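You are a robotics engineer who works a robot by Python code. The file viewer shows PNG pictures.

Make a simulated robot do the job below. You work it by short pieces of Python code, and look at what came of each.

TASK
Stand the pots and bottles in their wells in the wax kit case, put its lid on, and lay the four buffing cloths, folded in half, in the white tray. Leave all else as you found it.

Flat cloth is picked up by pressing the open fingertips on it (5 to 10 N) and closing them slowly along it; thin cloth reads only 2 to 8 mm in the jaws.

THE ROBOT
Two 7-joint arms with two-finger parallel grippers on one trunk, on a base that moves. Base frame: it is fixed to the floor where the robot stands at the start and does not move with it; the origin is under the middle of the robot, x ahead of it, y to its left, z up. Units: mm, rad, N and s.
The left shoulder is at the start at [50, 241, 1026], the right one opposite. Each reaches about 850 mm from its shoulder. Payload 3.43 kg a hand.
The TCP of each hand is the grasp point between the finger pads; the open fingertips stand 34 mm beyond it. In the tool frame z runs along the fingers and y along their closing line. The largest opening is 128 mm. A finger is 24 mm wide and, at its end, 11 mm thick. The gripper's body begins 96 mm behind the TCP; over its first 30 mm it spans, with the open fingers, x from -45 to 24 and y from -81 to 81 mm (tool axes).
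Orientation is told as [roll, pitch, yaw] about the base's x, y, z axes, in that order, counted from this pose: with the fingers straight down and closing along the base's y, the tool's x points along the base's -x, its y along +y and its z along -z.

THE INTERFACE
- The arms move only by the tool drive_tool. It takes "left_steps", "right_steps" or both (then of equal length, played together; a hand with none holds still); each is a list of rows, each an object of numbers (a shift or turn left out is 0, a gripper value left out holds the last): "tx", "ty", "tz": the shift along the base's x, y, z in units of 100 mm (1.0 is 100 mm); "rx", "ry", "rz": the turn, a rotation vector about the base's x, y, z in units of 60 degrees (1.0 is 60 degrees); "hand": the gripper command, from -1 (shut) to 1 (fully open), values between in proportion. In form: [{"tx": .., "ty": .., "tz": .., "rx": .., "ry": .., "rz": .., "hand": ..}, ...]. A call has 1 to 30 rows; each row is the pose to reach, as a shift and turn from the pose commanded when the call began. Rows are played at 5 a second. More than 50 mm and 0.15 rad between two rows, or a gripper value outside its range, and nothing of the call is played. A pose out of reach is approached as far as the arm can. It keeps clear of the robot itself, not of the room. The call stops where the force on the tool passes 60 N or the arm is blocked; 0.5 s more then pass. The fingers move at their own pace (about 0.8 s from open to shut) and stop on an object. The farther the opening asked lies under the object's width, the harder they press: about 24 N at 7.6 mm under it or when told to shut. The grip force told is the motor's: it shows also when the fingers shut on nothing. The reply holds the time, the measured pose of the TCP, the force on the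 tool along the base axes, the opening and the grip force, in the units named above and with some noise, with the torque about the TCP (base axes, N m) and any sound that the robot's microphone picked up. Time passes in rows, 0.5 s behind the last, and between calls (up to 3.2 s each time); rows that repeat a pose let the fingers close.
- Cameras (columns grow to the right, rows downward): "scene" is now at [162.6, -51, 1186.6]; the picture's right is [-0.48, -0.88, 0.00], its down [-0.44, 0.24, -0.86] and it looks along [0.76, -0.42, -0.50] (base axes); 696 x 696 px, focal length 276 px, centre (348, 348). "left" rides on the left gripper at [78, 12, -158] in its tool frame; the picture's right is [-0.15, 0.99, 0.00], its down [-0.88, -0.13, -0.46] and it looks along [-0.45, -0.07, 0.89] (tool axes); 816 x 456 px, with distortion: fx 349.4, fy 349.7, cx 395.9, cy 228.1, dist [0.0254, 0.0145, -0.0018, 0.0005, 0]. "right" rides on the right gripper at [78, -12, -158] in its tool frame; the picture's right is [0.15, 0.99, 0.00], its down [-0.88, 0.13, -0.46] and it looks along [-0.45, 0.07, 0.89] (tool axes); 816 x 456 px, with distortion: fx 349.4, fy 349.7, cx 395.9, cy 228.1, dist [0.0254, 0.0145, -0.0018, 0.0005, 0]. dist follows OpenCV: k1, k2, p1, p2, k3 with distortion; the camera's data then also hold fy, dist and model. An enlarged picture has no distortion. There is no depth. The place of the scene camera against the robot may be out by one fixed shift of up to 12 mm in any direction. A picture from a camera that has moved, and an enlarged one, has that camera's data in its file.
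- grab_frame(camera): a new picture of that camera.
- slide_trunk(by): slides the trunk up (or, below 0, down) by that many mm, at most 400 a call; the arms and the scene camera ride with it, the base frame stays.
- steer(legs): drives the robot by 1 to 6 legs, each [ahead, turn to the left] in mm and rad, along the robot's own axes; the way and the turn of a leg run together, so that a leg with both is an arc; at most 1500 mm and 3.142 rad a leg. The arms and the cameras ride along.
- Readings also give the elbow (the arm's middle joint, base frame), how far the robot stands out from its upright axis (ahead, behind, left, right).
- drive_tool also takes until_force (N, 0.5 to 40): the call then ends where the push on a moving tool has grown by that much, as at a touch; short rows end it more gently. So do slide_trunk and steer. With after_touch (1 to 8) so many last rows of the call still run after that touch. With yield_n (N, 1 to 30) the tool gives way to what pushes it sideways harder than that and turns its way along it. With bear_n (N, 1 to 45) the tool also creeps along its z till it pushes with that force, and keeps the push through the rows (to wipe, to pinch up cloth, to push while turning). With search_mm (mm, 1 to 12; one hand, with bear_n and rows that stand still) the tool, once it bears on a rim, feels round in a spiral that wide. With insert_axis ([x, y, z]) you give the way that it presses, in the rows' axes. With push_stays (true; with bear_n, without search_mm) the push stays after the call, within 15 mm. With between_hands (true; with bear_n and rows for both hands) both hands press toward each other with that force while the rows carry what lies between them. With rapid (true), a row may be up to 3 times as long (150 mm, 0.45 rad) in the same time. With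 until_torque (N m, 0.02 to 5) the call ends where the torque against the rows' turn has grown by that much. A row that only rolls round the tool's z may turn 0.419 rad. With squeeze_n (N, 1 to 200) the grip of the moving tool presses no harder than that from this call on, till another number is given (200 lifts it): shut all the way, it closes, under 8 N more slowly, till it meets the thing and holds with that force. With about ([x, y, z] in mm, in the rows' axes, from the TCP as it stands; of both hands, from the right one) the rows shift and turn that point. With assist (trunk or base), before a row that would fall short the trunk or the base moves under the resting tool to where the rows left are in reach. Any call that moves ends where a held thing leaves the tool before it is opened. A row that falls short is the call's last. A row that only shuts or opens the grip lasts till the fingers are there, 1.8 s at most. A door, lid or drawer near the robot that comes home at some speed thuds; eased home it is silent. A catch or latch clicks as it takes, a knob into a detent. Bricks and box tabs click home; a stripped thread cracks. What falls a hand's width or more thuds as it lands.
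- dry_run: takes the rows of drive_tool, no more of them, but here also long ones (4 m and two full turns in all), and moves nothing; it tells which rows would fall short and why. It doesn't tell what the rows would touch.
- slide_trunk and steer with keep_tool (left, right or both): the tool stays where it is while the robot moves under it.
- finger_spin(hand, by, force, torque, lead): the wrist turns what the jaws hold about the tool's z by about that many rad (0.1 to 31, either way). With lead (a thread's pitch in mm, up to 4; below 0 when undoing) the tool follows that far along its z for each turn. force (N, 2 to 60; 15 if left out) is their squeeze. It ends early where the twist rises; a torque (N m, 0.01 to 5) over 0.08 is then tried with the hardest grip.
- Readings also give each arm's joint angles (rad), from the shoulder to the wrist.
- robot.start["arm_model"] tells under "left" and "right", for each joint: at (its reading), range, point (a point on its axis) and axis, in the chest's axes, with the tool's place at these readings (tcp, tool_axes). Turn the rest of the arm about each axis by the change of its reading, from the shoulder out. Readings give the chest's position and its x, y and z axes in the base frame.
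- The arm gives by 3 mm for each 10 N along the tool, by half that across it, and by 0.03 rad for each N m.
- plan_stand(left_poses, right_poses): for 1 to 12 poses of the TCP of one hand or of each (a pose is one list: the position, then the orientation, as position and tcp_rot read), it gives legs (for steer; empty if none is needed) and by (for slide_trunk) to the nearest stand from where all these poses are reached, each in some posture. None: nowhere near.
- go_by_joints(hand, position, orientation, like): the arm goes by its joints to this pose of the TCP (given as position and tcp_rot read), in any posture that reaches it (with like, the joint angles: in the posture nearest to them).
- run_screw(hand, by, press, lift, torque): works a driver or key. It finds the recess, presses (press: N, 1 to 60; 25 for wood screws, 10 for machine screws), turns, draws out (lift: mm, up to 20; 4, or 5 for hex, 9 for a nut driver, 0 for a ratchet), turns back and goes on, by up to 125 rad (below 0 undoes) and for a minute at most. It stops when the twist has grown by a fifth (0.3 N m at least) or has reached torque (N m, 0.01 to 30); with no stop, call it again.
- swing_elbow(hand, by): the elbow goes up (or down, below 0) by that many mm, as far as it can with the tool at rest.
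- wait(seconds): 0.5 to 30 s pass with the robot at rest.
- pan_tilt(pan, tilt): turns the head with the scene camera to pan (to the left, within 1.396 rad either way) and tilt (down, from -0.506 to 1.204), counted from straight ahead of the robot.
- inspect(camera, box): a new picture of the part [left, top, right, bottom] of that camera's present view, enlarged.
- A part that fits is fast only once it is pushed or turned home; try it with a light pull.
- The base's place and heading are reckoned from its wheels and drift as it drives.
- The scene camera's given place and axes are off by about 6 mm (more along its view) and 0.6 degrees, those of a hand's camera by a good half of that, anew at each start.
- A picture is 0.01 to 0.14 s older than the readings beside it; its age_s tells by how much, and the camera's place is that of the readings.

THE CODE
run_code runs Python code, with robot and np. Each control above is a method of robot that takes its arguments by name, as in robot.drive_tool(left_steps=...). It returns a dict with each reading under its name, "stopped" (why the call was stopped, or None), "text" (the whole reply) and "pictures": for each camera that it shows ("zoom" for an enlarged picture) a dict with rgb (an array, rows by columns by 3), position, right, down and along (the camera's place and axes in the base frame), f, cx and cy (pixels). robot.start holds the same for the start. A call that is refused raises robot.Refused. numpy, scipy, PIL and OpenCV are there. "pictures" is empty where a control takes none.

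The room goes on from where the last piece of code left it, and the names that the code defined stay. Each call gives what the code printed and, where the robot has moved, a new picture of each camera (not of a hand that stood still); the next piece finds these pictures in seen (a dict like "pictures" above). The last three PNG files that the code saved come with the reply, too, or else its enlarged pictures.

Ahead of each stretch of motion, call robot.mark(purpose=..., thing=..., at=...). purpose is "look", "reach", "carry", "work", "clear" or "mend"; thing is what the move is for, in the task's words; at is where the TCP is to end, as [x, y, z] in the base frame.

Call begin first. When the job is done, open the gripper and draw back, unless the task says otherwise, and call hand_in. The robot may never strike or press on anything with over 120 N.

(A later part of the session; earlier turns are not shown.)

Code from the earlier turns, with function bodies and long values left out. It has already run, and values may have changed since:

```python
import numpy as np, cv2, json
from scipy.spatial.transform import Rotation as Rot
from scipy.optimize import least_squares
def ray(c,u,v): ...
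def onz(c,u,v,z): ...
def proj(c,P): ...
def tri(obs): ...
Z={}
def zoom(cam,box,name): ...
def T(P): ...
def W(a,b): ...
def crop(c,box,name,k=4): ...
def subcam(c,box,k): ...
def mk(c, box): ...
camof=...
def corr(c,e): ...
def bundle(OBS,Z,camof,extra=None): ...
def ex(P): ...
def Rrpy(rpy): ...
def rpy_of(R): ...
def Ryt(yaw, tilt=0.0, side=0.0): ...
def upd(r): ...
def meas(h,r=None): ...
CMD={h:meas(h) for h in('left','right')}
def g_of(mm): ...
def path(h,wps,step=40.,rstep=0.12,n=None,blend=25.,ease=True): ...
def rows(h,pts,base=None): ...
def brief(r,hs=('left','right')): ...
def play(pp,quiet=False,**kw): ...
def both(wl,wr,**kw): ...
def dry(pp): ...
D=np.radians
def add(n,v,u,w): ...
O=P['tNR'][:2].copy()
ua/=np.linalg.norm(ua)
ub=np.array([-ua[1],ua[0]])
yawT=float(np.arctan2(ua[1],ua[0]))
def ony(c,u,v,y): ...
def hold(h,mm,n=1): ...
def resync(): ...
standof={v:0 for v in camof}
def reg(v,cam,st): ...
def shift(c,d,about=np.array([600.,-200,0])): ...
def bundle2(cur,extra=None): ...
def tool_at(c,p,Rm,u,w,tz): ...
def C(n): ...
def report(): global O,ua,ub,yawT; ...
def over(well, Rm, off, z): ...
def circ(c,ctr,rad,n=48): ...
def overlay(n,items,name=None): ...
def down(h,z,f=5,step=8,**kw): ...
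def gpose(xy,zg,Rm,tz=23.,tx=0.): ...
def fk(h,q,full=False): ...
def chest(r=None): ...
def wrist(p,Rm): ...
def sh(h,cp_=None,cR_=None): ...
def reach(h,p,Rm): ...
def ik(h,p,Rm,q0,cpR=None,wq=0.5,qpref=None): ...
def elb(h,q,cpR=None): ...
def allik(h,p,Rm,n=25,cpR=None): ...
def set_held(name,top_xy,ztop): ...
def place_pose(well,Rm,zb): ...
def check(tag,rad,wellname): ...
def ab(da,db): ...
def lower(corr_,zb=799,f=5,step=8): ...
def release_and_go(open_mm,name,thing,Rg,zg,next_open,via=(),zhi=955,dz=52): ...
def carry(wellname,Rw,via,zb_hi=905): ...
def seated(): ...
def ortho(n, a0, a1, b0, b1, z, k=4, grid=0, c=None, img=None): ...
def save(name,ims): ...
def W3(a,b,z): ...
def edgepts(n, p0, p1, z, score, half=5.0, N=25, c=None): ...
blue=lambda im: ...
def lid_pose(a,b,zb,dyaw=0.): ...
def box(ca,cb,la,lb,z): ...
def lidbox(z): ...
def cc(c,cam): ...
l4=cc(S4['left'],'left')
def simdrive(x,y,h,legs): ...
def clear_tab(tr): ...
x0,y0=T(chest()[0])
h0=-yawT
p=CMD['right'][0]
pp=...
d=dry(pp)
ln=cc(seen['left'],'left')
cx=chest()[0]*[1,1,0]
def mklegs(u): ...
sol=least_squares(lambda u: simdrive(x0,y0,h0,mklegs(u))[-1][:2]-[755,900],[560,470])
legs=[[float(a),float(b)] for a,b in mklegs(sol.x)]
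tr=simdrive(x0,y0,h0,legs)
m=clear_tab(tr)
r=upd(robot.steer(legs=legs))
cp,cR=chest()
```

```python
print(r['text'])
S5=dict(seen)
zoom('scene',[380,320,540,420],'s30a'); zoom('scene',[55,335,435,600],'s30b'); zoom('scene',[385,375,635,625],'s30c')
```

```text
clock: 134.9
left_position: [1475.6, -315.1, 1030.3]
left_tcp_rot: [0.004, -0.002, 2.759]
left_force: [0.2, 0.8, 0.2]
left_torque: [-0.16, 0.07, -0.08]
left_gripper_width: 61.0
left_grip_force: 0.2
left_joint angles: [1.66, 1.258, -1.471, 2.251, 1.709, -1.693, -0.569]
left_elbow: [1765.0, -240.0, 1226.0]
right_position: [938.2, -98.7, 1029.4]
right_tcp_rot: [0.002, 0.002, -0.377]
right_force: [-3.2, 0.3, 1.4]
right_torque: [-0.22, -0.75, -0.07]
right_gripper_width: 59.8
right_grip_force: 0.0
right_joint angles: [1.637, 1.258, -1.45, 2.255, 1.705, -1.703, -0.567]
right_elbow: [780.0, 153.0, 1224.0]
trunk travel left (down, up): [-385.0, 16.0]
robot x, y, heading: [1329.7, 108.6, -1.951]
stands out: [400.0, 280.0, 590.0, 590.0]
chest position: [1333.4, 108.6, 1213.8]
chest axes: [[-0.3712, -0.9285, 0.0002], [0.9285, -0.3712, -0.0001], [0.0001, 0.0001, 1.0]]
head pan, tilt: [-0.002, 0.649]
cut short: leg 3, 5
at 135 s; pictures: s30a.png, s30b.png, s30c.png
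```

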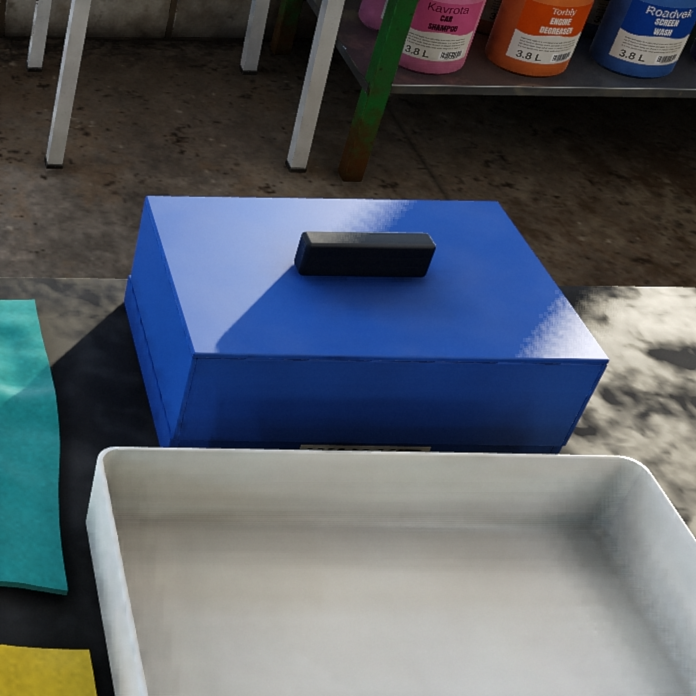

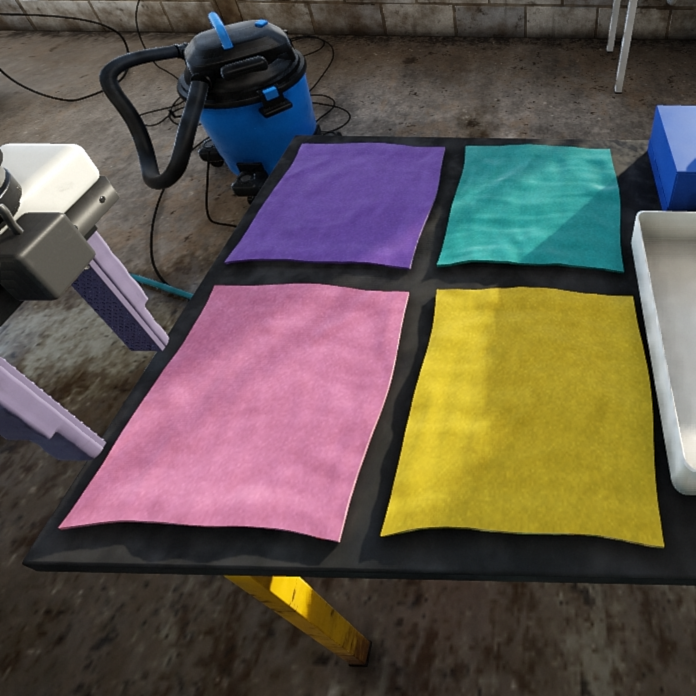

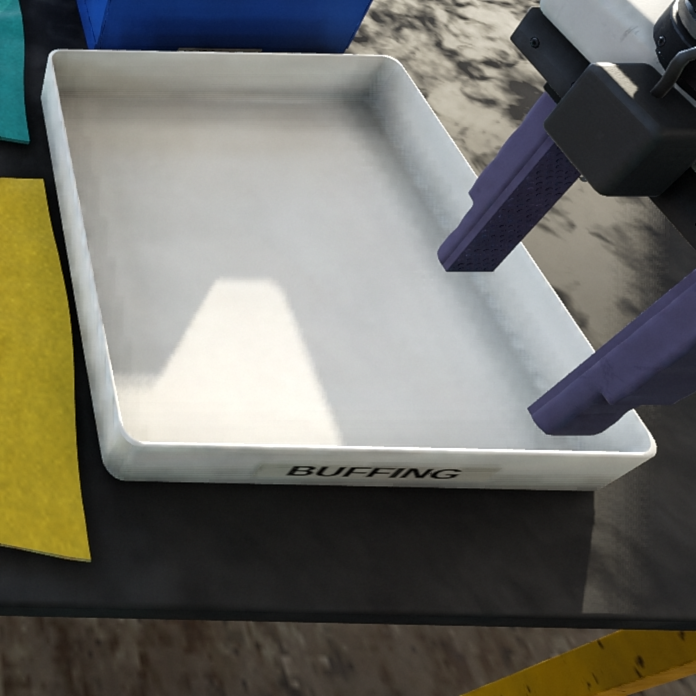

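```python
for v in('s30a','s30b','s30c'): reg(v,'scene',2)
Z['L30']=S5['left']; Z['R30']=S5['right']; reg('L30','left',2); reg('R30','right',2)
def relocate(obs):
    global O,ua,ub,yawT
    A=np.array([k for _,_,_,k in obs],float); Bw=np.array([onz(C(v),u,w,k[2]) for v,u,w,k in obs])
    def f(x):
        c_,s_=np.cos(x[2]),np.sin(x[2]); return (A[:,:2]@np.array([[c_,s_],[-s_,c_]])+x[:2]-Bw[:,:2]).ravel()
    o_=least_squares(f,[*O,yawT]); O=o_.x[:2]; yawT=float(o_.x[2]); ua=np.array([np.cos(yawT),np.sin(yawT)]); ub=np.array([-ua[1],ua[0]])
    print('res',o_.fun.round(1).tolist(),O,np.degrees(yawT))
    cp,cR=chest(); print('robot',T(cp),np.degrees(np.arctan2(cR[1,0],cR[0,0])-yawT))
relocate([('s30a',146,196,(570,26.5,894)),('s30a',497,202,(329.5,26.5,894)),('s30a',609,360,(329.5,187,894)),('s30a',194,353,(570,187,894)),('s30b',22,562,(1185,596,799)),('s30b',294,136,(1185,0,799))])
def ortho2(n,a0,a1,b0,b1,z,k=2,grid=50):
    # as the robot sees it from the left side: -b upward, +a to the left
    im=np.rot90(ortho(n,a0,a1,b0,b1,z,k),1).copy()
    for a in np.arange(np.ceil(a0/grid)*grid,a1,grid):
        x=int((a1-a)*k); cv2.line(im,(x,0),(x,8),(255,255,0),1); cv2.putText(im,str(int(a)),(x-10,19),0,.35,(255,255,0),1)
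    for b in np.arange(np.ceil(b0/grid)*grid,b1,grid):
        y=int((b-b0)*k); cv2.line(im,(0,y),(8,y),(255,255,0),1); cv2.putText(im,str(int(b)),(9,y+4),0,.35,(255,255,0),1)
    return im
save('o1',ortho2('s30b',600,1210,-10,620,804,1.5)); save('o2',[ortho2('s30c',290,650,200,620,860,1.5),ortho2('R30',290,700,200,620,860,1.5)]); save('o3',ortho2('L30',600,1210,-10,620,804,1.5))
```

```text
res [4.0, -1.8, 2.3, -1.3, 4.0, 0.3, 5.3, -0.7, -5.8, 3.7, -9.9, -0.3] [ 300.5 -397.8] -22.81465772379654
robot [755.8 867.3] -88.97611168031523
at 135 s; pictures: o1.png, o2.png, o3.png
```

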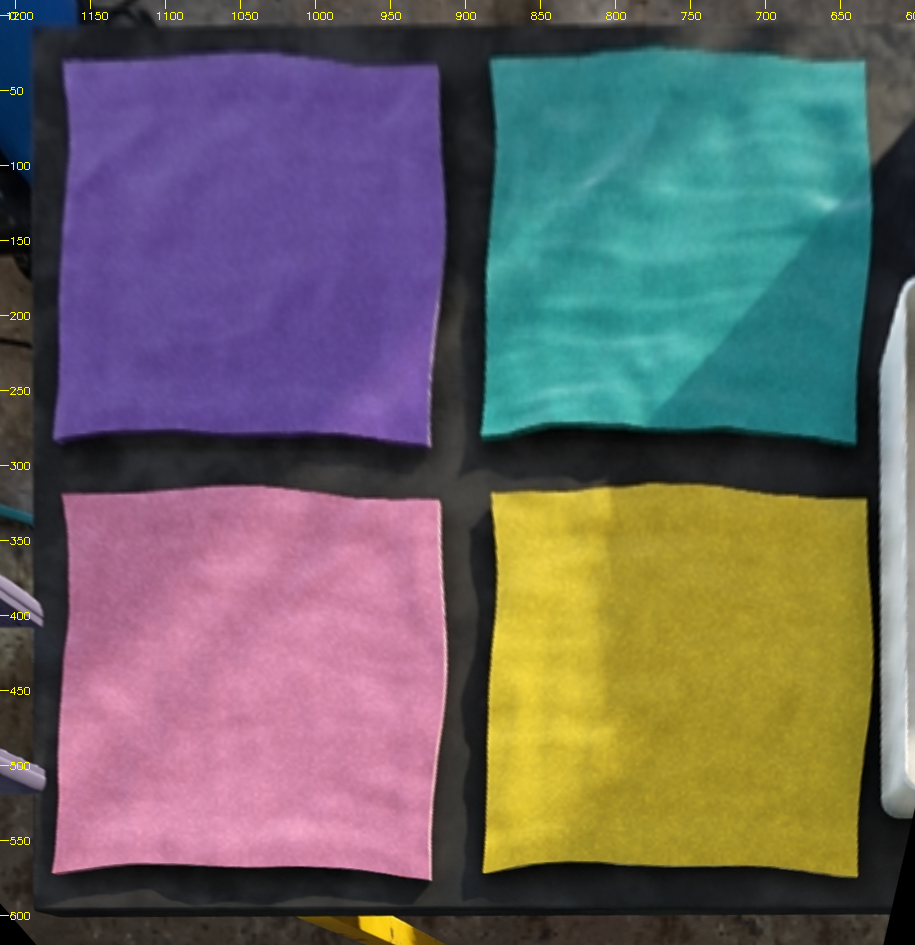

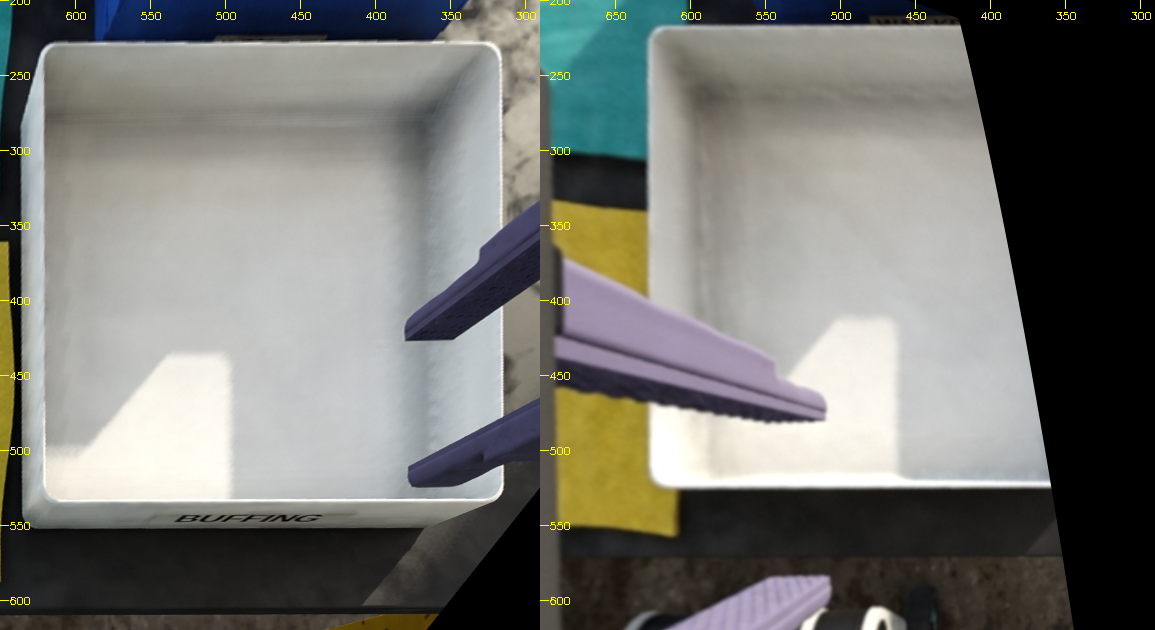

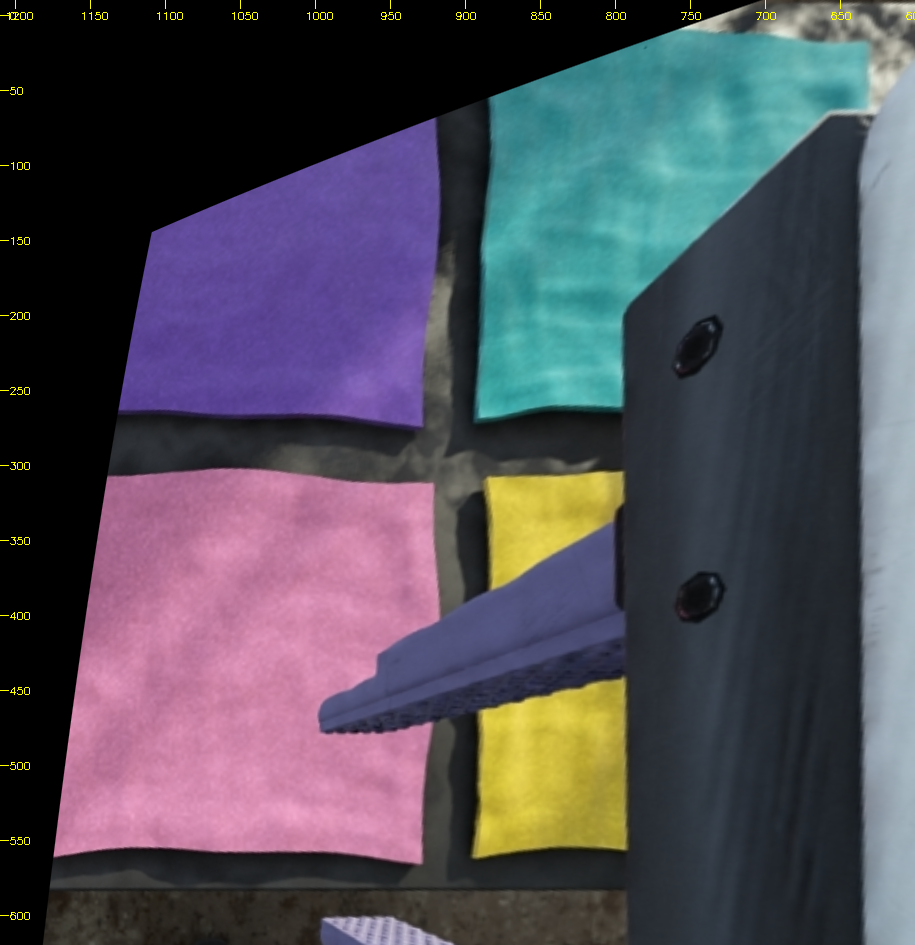

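```python
r=upd(robot.steer(legs=[[122,-D(1.0)]])); resync(); brief(r); cp,cR=chest(); print(T(cp),np.degrees(np.arctan2(cR[1,0],cR[0,0])-yawT))
for cam in('left','right'):
    Z[cam[0].upper()+'31']=robot.grab_frame(camera=cam)['pictures'][cam]; reg(cam[0].upper()+'31',cam,3)
zoom('scene',[20,340,460,696],'s31b'); reg('s31b','scene',3)
zoom('scene',[380,335,696,696],'s31c'); reg('s31c','scene',3)
```

```text
t 136.5 stopped: None
  left [1421.8, -432.0, 1030.1] [0.002, -0.002, 2.742] F [0.5, 1.3, 0.9] T [-0.22, 0.2, 0.02] w 61.0 gf 0.1 q [1.66, 1.258, -1.471, 2.251, 1.707, -1.693, -0.569] elb [1712.0, -362.0, 1226.0]
  right [888.3, -206.4, 1029.2] [0.002, 0.002, -0.394] F [-3.6, -0.3, 0.9] T [-0.2, -0.72, 0.05] w 59.8 gf 0.1 q [1.639, 1.258, -1.45, 2.255, 1.705, -1.703, -0.567] elb [735.0, 49.0, 1224.0]
[757.3 743.6] -89.96563498763018
at 136 s; pictures: scene, right, left, s31b.png, s31c.png
```

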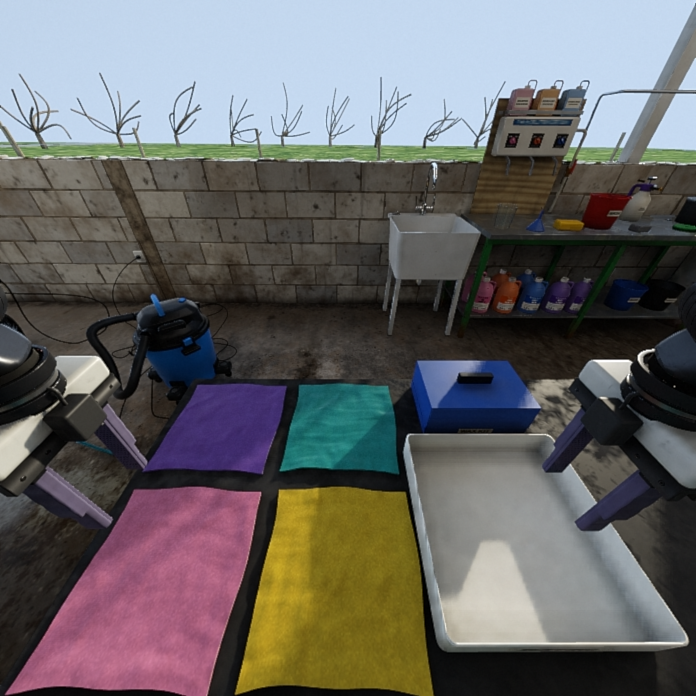

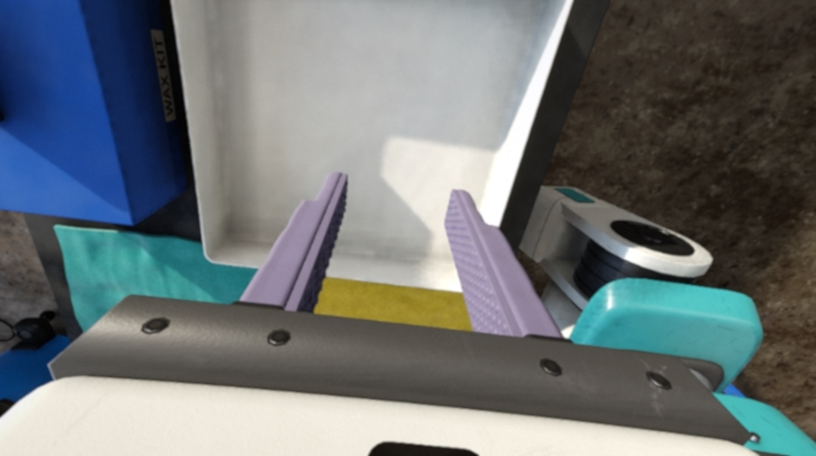

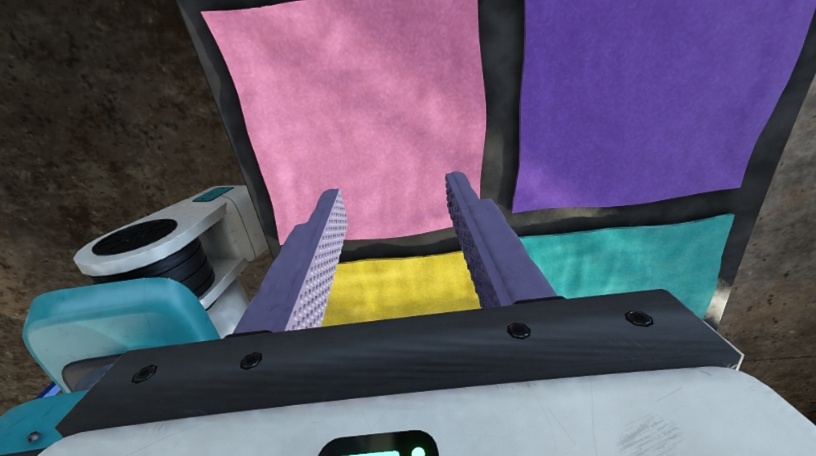

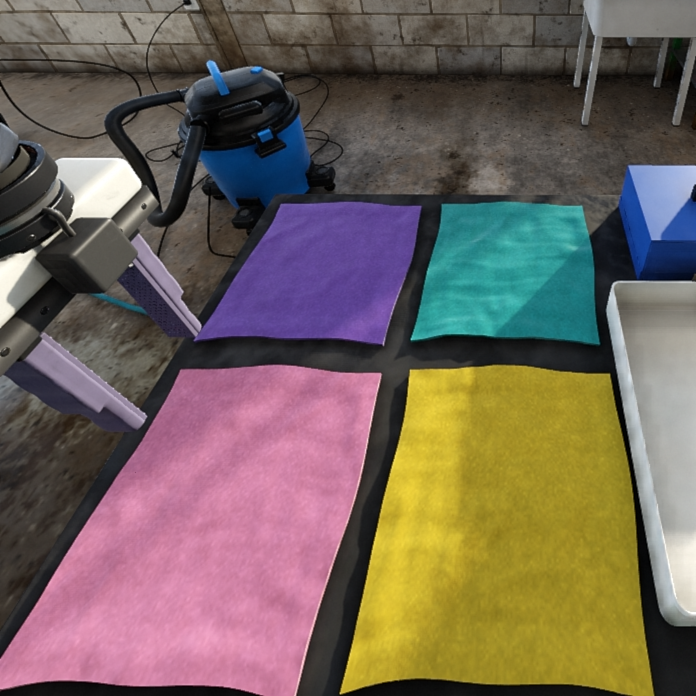

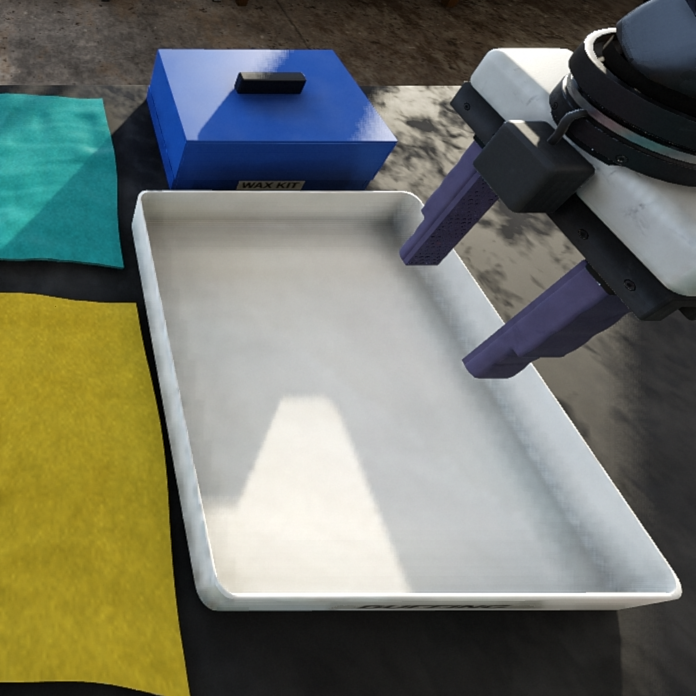

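```python
pairs=[('s31b',384,344,'L31',513,211,804),('s31b',421,207,'L31',740,187,804),('s31b',442,205,'L31',734,214,804),('s31b',582,206,'R31',55,225,804),('s31c',186,141,'R31',132,224,894)]
for v,u,w,v2,u2,w2,z_ in pairs:
    a_,b_=onz(C(v),u,w,z_),onz(C(v2),u2,w2,z_); print(T(a_),T(b_),(b_-a_)[:2],tri([(C(v),u,w),(C(v2),u2,w2)])[0][2].round(1))
pl_,Rl_=meas('left'); pr_,Rr_=meas('right')
tips=[pr_+Rr_@[sx*12,sy*30,34] for sy in(1,-1) for sx in(1,-1)]
print(proj(C('s31c'),tips))
dsh=np.mean([(onz(C(v2),u2,w2,z_)-onz(C(v),u,w,z_)) for v,u,w,v2,u2,w2,z_ in pairs],0); print(dsh)
_C=C
def C(n):
    c=_C(n)
    if camof[n]=='scene' and standof[n]>=2: c['position']=c['position']+dsh
    return c
print(proj(C('s31c'),tips))
relocate([('s31c',186,141,(570,187,894)),('s31c',158,49,(570,26.5,894)),('s31c',331,50,(329.5,26.5,894)),('s31c',397,142,(329.5,187,894)),('s31b',277,195,(1191,0,799)),('R31',132,224,(570,187,894))])
save('o1',ortho2('s31b',600,1210,-10,620,804,1.5)); save('o2',[ortho2('s31c',290,650,200,620,860,1.5),ortho2('R31',290,700,200,620,860,1.5)]); save('o3',ortho2('L31',600,1210,-10,620,804,1.5))
```

```text
[923.7 285.7] [932.2 273.9] [  3.2 -14.1] 790.7
[919.8  36.1] [922.3  20.6] [ -3.7 -15.3] 799.8
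[883.4  30.8] [887.4  17.2] [ -1.6 -14.2] 797.7
[634.5  31.2] [640.7  21.3] [  1.9 -11.5] 809.7
[566.  185.2] [570.7 173.4] [ -0.3 -12.7] 897.2
[[481.6 342. ]
 [444.3 342.1]
 [425.4 253.2]
 [392.6 253.2]]
[ -0.1 -13.6   0. ]
[[503.6 363.9]
 [465.2 363.9]
 [443.1 269.9]
 [409.5 269.9]]
res [0.9, 0.3, 2.0, 0.0, -1.7, 0.2, -1.3, -0.1, -1.0, 0.2, 1.1, -0.6] [ 296.6 -415.1] -22.440209805025027
robot [759.1 756.1] -90.34008290640169
at 136 s; pictures: o1.png, o2.png, o3.png
```

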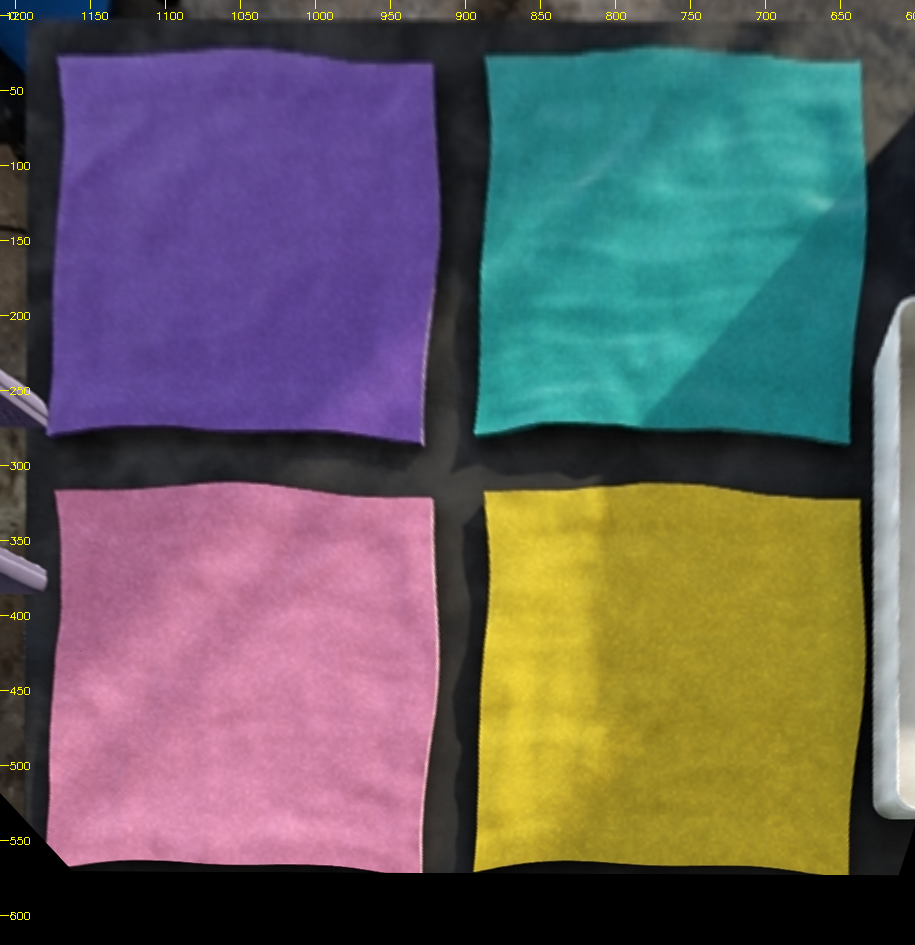

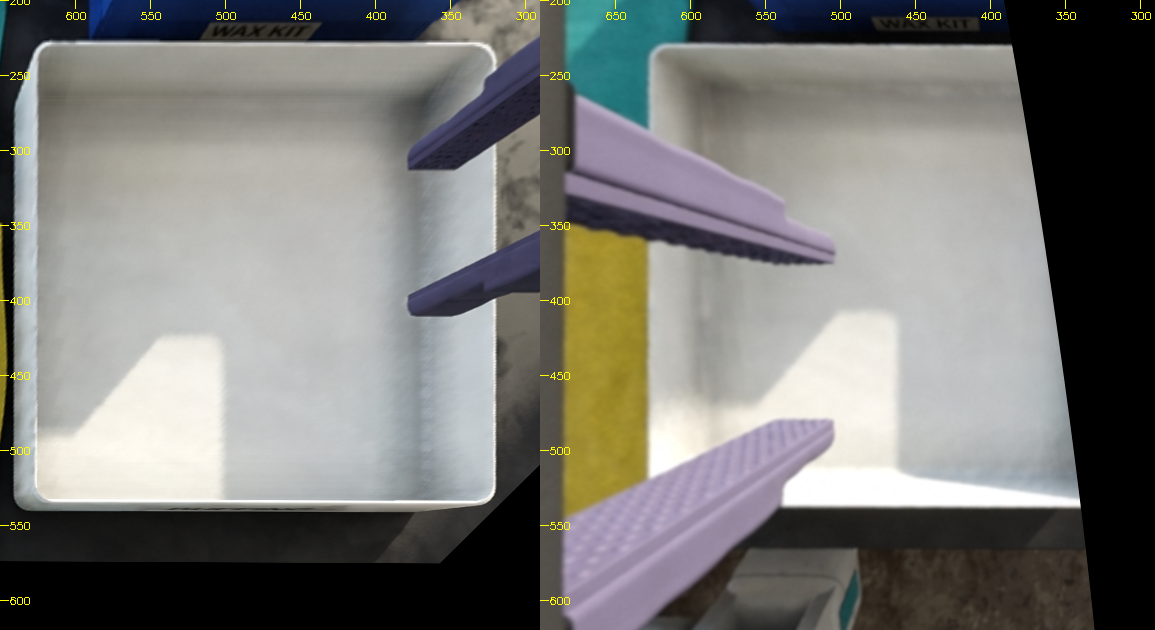

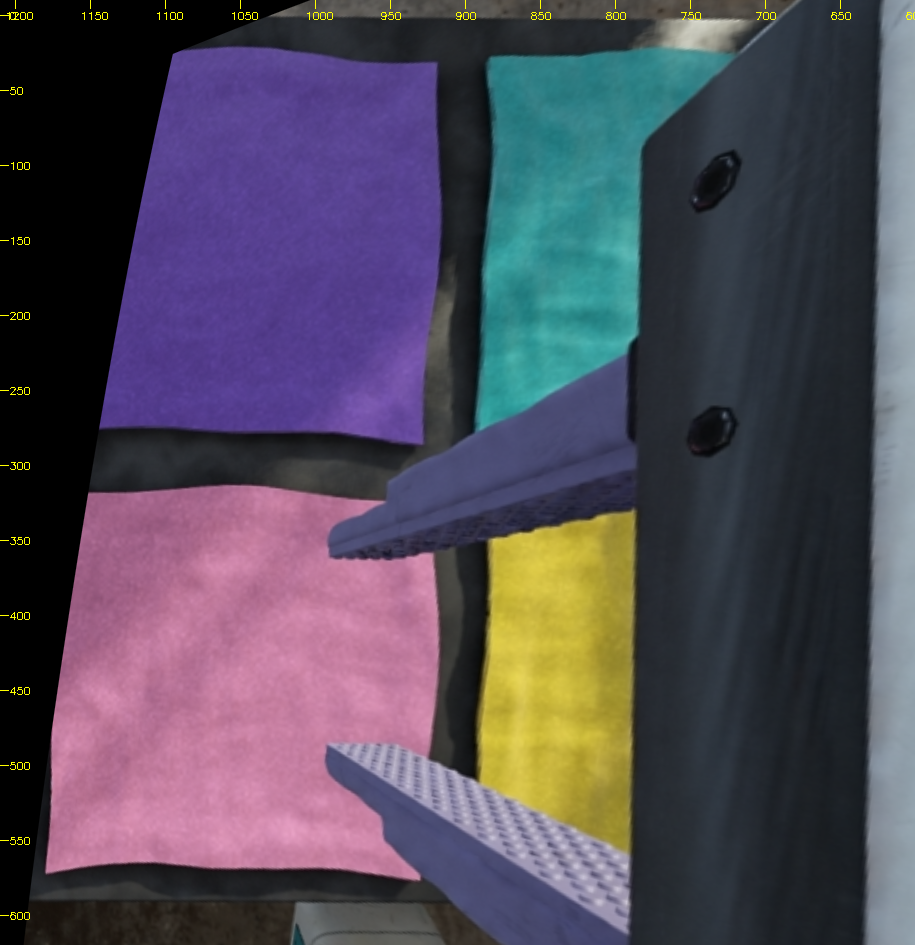

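```python
def HR(h,phi=0.,dyaw=0.):
    Rb=Ryt(yawT+(np.pi if h=='left' else 0))
    return Rot.from_euler('z',dyaw).as_matrix()@Rot.from_rotvec(-phi*np.array([*ua,0])).as_matrix()@Rb
def HP(h,a,b,zt,phi=0.,dyaw=0.):
    Rm=HR(h,phi,dyaw); return W3(a,b,zt)-Rm[:,2]*34,Rm
HS=90.
def pair(a,b,zt,phi=0.,op=None,hs=None,dyaw=0.):
    hs=hs or HS; out={}
    for h,sg in(('left',1),('right',-1)):
        p_,Rm=HP(h,a+sg*hs*np.cos(dyaw),b+sg*hs*np.sin(dyaw),zt,phi,dyaw); out[h]=(p_,Rm,op)
    return out
def bothp(ws,**kw): return both([w['left'] for w in ws],[w['right'] for w in ws],**kw)
def tipT(h,r=None):
    p_,Rm=meas(h,r); t=p_+Rm[:,2]*34; return np.array([*T(t),t[2]])
for nm,ws in {'yellow+far':[pair(766,444,830),pair(766,444,800),pair(766,444,990),pair(473,300,990,D(15)),pair(473,260,910,D(20)),pair(473,370,815,D(20))],
              'pink+near':[pair(1050,444,880),pair(1050,444,800),pair(1050,444,990),pair(473,400,990,D(5)),pair(473,400,910,D(10)),pair(473,490,815,D(10))],
              'teal':[pair(765,153,880),pair(765,153,797),pair(765,200,990),pair(473,300,990,D(15))]}.items():
    print(nm,[[round(reach(h,*w[h][:2])) for h in('left','right')] for w in ws]); dry(bothp(ws,step=60))
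```

```text
yellow+far [[319, 328], [331, 339], [301, 311], [552, 365], [564, 383], [520, 315]]
left hand would fall short: row 15, 16, 17, 18, 19, 20 (row 15: the arm would meet the robot's body; short by 20.0 mm and 0.017 rad; no clear posture reaches the last pose from here; it does with the tool turned by [-0.105, 0.227, -0.07] rad about the base axes; with assist the robot looks for a place from which the rows are in reach)
pink+near [[303, 519], [329, 535], [299, 517], [522, 318], [509, 296], [487, 255]]
left hand would fall short: row 14, 15, 16, 17, 18, 19, 20, 24, 25, 26, 27, 28, 29 (row 14: the arm would meet the other arm; short by 34.0 mm and 0.0 rad; no clear posture reaches the last pose from here; it does with the tool turned by [0.105, 0.244, -0.052] rad about the base axes; with assist the robot looks for a place from which the rows are in reach)
right hand would fall short: row 10, 11, 12, 13, 14 (row 10: the arm would meet the robot's body; short by 35.0 mm and 0.0 rad; another posture of the arm reaches the last pose; with assist the robot looks for a place from which the rows are in reach)
teal [[574, 580], [589, 595], [527, 533], [552, 365]]
left hand would fall short: row 17, 18 (row 17: the arm would meet the robot's body; short by 10.0 mm and 0.0 rad; no clear posture reaches the last pose from here; it does with the tool turned by [-0.105, 0.244, -0.052] rad about the base axes; with assist the robot looks for a place from which the rows are in reach)
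at 136 s; pictures: scene
```

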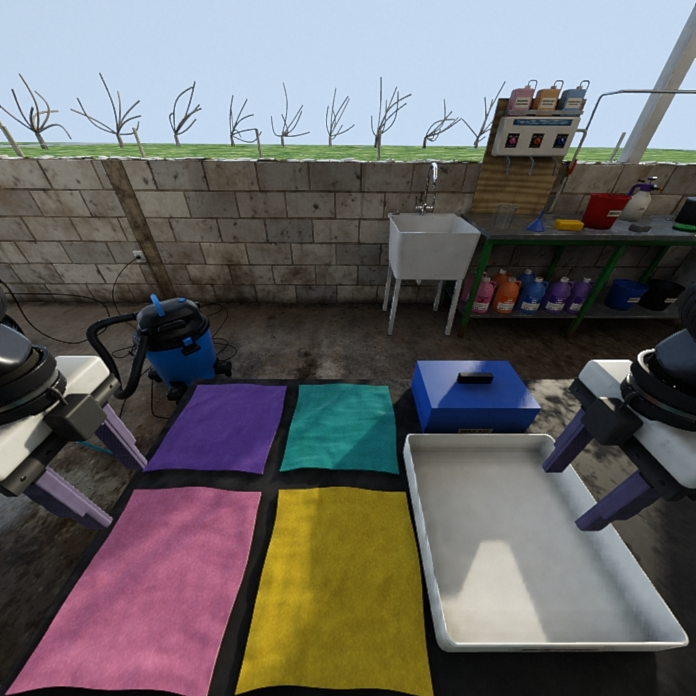

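```python
def turned(ws,psi):
    # targets as they would lie for the robot if it had turned by psi
    c0=chest()[0]*[1,1,0]; Rz=Rot.from_euler('z',-psi).as_matrix()
    return [{h:(Rz@(w[h][0]-c0)+c0,Rz@w[h][1],w[h][2]) for h in w} for w in ws]
def dryq(ws,step=45):
    pp=bothp(ws,step=step,ease=False); a={}
    for h,p in pp.items():
        if len(p)>30: p=[p[int(round(i))] for i in np.linspace(0,len(p)-1,30)]
        a[h+'_steps']=rows(h,p)
    t=robot.dry_run(**a)['text']; return ' || '.join(l[:150] for l in t.split('\n'))
for psi in (-10,-15,-20,-25):
    for nm,ws in {'far':[pair(473,300,990,D(10)),pair(473,260,910,D(15)),pair(473,370,815,D(15))],'near':[pair(473,400,990,D(0)),pair(473,400,910,D(5)),pair(473,490,815,D(5))]}.items():
        w=turned(ws,D(psi)); print(psi,nm,[[round(reach(h,*x[h][:2])) for h in('left','right')] for x in w],dryq(w))
for psi in (10,15,20,25):
    w=turned([pair(1050,444,880),pair(1050,444,800),pair(1050,444,990)],D(psi)); print(psi,'pink',[[round(reach(h,*x[h][:2])) for h in('left','right')] for x in w],dryq(w))
```

```text
-10 far [[531, 426], [542, 442], [499, 364]] every row is in reach
-10 near [[502, 376], [489, 353], [469, 300]] every row is in reach
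-15 far [[513, 446], [523, 463], [483, 382]] every row is in reach
-15 near [[484, 397], [472, 373], [454, 317]] every row is in reach
-20 far [[493, 467], [503, 484], [466, 402]] every row is in reach
-20 near [[466, 417], [454, 394], [440, 336]] every row is in reach
-25 far [[473, 489], [483, 505], [449, 422]] every row is in reach
-25 near [[447, 439], [435, 415], [424, 355]] every row is in reach
10 pink [[338, 488], [362, 505], [335, 486]] every row is in reach
15 pink [[357, 472], [380, 489], [355, 470]] every row is in reach
20 pink [[378, 455], [399, 473], [375, 453]] every row is in reach
25 pink [[399, 437], [419, 456], [396, 435]] every row is in reach
at 136 s; pictures: scene
```

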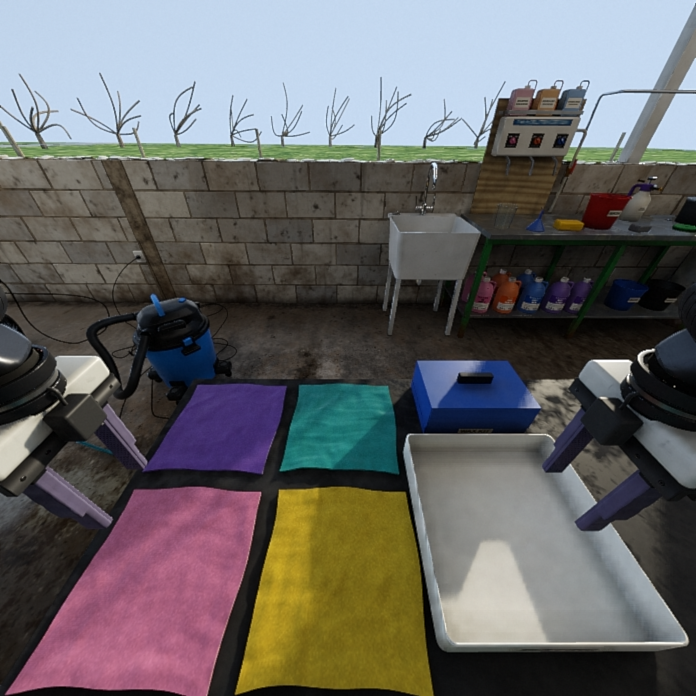

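```python
robot.mark(purpose='reach',thing='yellow buffing cloth',at=[float(x) for x in HP('left',856,443,804)[0]])
resync()
ws=[pair(766,444,905,op=56,hs=100,dyaw=D(-0.6)),pair(766,444,850,op=56,dyaw=D(-0.6)),pair(766,444,815,op=56,dyaw=D(-0.6))]
pp=bothp(ws,blend=15,step=35); d=dry(pp)
if d['text'].startswith('every'): r=play(pp); print(tipT('left'),tipT('right'))
```

```text
every row is in reach
t 139.0 stopped: None
  left [1256.6, -332.3, 848.8] [0.003, 0.004, 2.742] F [1.7, 1.0, 0.3] T [-0.21, 0.45, -0.07] w 55.0 gf 0.1 q [1.304, 0.576, -1.766, 2.152, 1.189, -1.422, 0.056] elb [1529.0, -444.0, 1138.0]
  right [1091.8, -262.3, 848.7] [0.002, 0.003, -0.401] F [-2.7, -0.9, 0.8] T [-0.09, -0.7, 0.2] w 56.8 gf 0.1 q [1.29, 0.515, -1.749, 2.119, 1.197, -1.44, 0.086] elb [817.0, -153.0, 1132.0]
  > left joints allow a turn about the tool's z of: [3.142, -3.316]
  > right joints allow a turn about the tool's z of: [3.316, -3.142]
[855.8 442.9 814.8] [676.5 444.8 814.7]
at 139 s; pictures: scene, right, left
```

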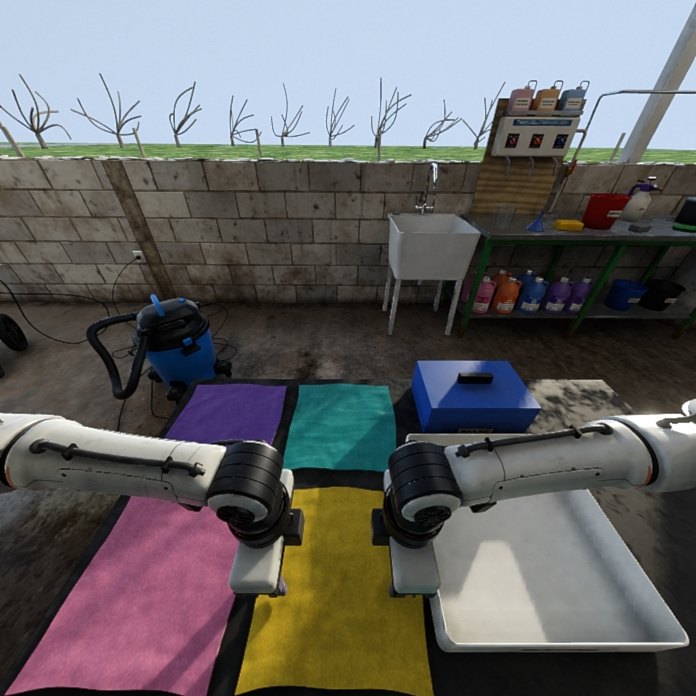

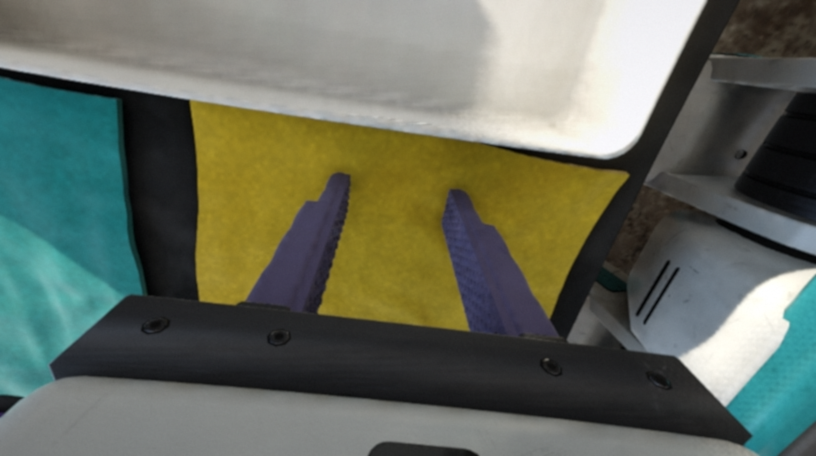

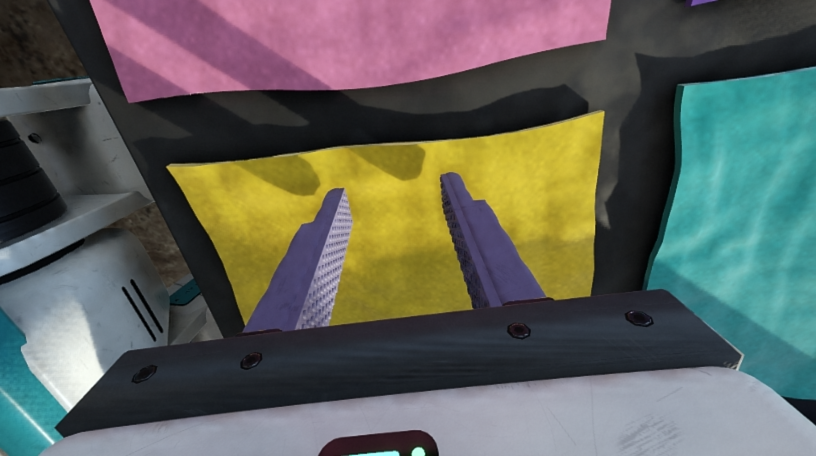

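```python
def keep(tag,st=3):
    for cam,k in(('left','L'),('right','R'),('scene','S')):
        Z[k+tag]=robot.grab_frame(camera=cam)['pictures'][cam]; reg(k+tag,cam,st)
keep('32')
for nm,ob in {'y far-left':[('L32',603,112),('L30',587,240),('s31b',410,370)],'teal near-left':[('L32',683,85),('L30',620,230),('s31b',412,339)]}.items():
    p_,e=tri([(C(v),u,w) for v,u,w in ob]); print(nm,T(p_),p_[2],e)
for z_ in (804,808):
    print(z_,[T(onz(C('L32'),u,w,z_)) for u,w in[(167,165),(603,112),(234,300),(596,250)]],[T(onz(C('R32'),u,w,z_)) for u,w in[(628,173),(190,102),(197,200),(580,260)]])
```

```text
y far-left [886.  320.7] 806.8696590957738 [1.0, 0.2, 1.1]
teal near-left [891.9 278.8] 802.5628453440895 [0.7, 1.1, 1.7]
804 [array([894.3, 572.9]), array([884.9, 320.2]), array([792.9, 570.3]), array([793.7, 314.5])] [array([646.7, 579.2]), array([640.9, 325.6]), array([699.1, 322.1]), array([709.1, 574.3])]
808 [array([895.1, 570.2]), array([885.9, 322.3]), array([795.6, 567.6]), array([796.4, 316.8])] [array([645.7, 576.3]), array([640.1, 327.7]), array([697.1, 324.2]), array([706.9, 571.5])]
at 139 s; pictures: none, as the robot has not moved
```

```python
def pinch(tg,op=56,f=7,z0=807,nh=7,nc=10):
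    pp={}
    for h,(a,b) in tg.items():
        p0,Rm=CMD[h]; p1=W3(a,b,z0)-Rm[:,2]*34
        pts=[(p1+[0,0,4],Rm,g_of(op))]+[(p1,Rm,g_of(op))]*(nh+1)+[(p1,Rm,g_of(op*(1-(i+1)/nc))) for i in range(nc)]+[(p1,Rm,-1.)]*2
        pp[h]=pts
    r=play(pp,bear_n=f,squeeze_n=200)
    for h in tg: print(h,tipT(h))
    return r
robot.mark(purpose='work',thing='yellow buffing cloth',at=[float(x) for x in HP('left',856,444,802)[0]])
resync()
r=pinch({'left':(856,444),'right':(676,449.5)})
keep('33')
```

```text
t 148.3 stopped: None
  left [1257.2, -331.2, 838.1] [0.007, -0.002, 2.742] F [0.0, -0.2, 6.9] T [0.02, 0.39, -0.02] w 6.9 gf 4.9 q [1.279, 0.578, -1.778, 2.142, 1.154, -1.403, 0.052] elb [1531.0, -442.0, 1131.0]
  right [1093.2, -256.8, 837.8] [-0.003, -0.005, -0.401] F [-3.4, -0.9, 7.2] T [-0.01, -1.02, 0.05] w 7.1 gf 6.5 q [1.264, 0.522, -1.768, 2.126, 1.152, -1.421, 0.096] elb [816.0, -149.0, 1125.0]
  > left joints allow a turn about the tool's z of: [3.142, -3.316]
  > right joints allow a turn about the tool's z of: [3.316, -3.316]
left [855.7 444.  804.1]
right [676.  450.3 803.8]
at 148 s; pictures: scene, right, left
```

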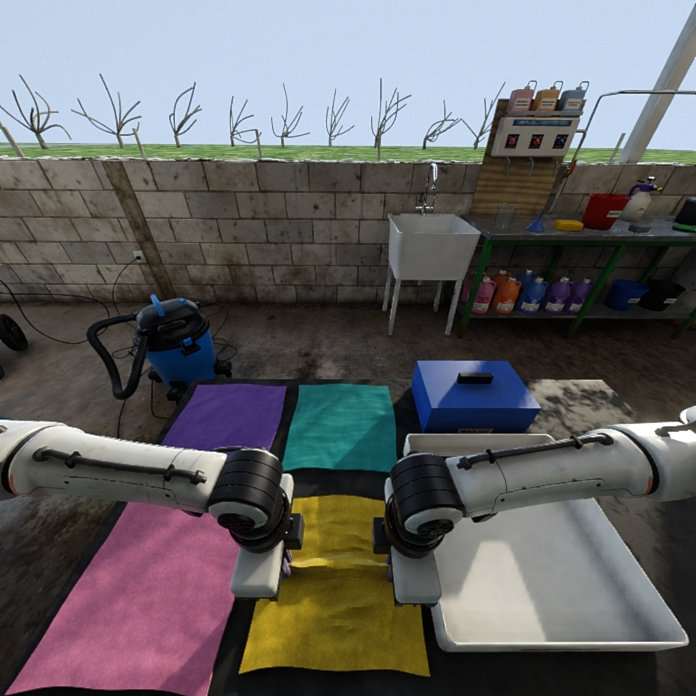

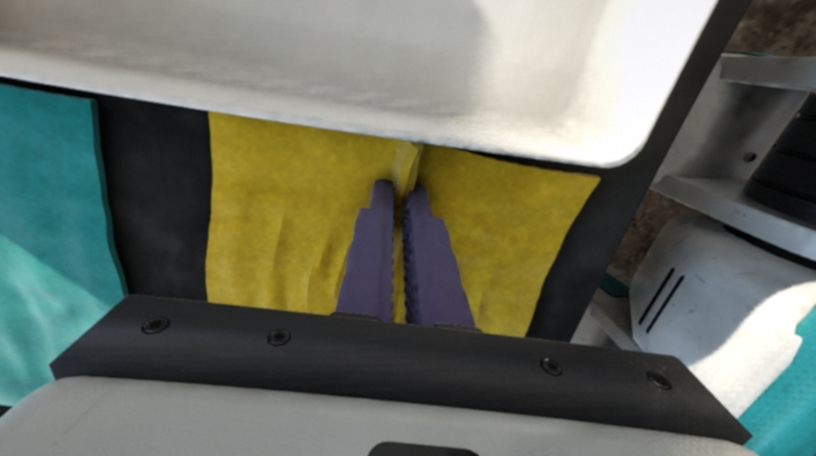

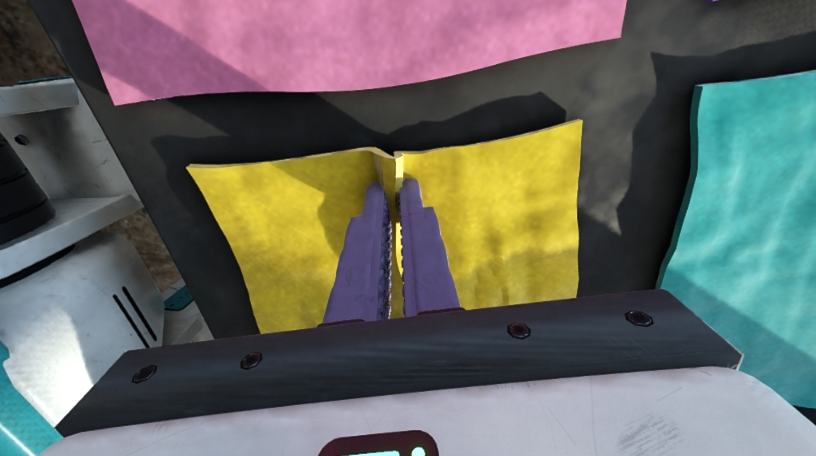

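```python
robot.mark(purpose='carry',thing='yellow buffing cloth',at=[float(x) for x in HP('left',563,370,815)[0]])
resync()
pp=both([(CMD['left'][0]+[0,0,186],)],[(CMD['right'][0]+[0,0,186],)],step=24)
r=play(pp); print(tipT('left'),tipT('right'))
keep('34')
zoom('scene',[220,440,480,696],'s34'); zoom('left',[230,80,570,320],'l34'); zoom('right',[230,80,570,320],'r34')
for v,cm in(('s34','scene'),('l34','left'),('r34','right')): reg(v,cm,3)
```

```text
t 150.7 stopped: None
  left [1257.8, -330.9, 1022.0] [0.003, 0.0, 2.742] F [0.1, 0.3, -0.5] T [0.05, 0.23, 0.01] w 6.2 gf 3.5 q [1.607, 0.593, -1.443, 2.248, 1.684, -1.667, 0.091] elb [1531.0, -453.0, 1227.0]
  right [1092.9, -257.2, 1021.5] [-0.003, -0.004, -0.4] F [-1.0, -0.8, -1.3] T [-0.07, -0.44, -0.11] w 6.2 gf 3.7 q [1.578, 0.527, -1.417, 2.232, 1.669, -1.688, 0.143] elb [810.0, -161.0, 1220.0]
  > left joints allow a turn about the tool's z of: [2.967, -2.967]
  > right joints allow a turn about the tool's z of: [2.793, -3.142]
[856.2 444.6 988. ] [675.8 449.8 987.5]
at 152 s; pictures: scene, right, left, s34.png, l34.png, r34.png
```

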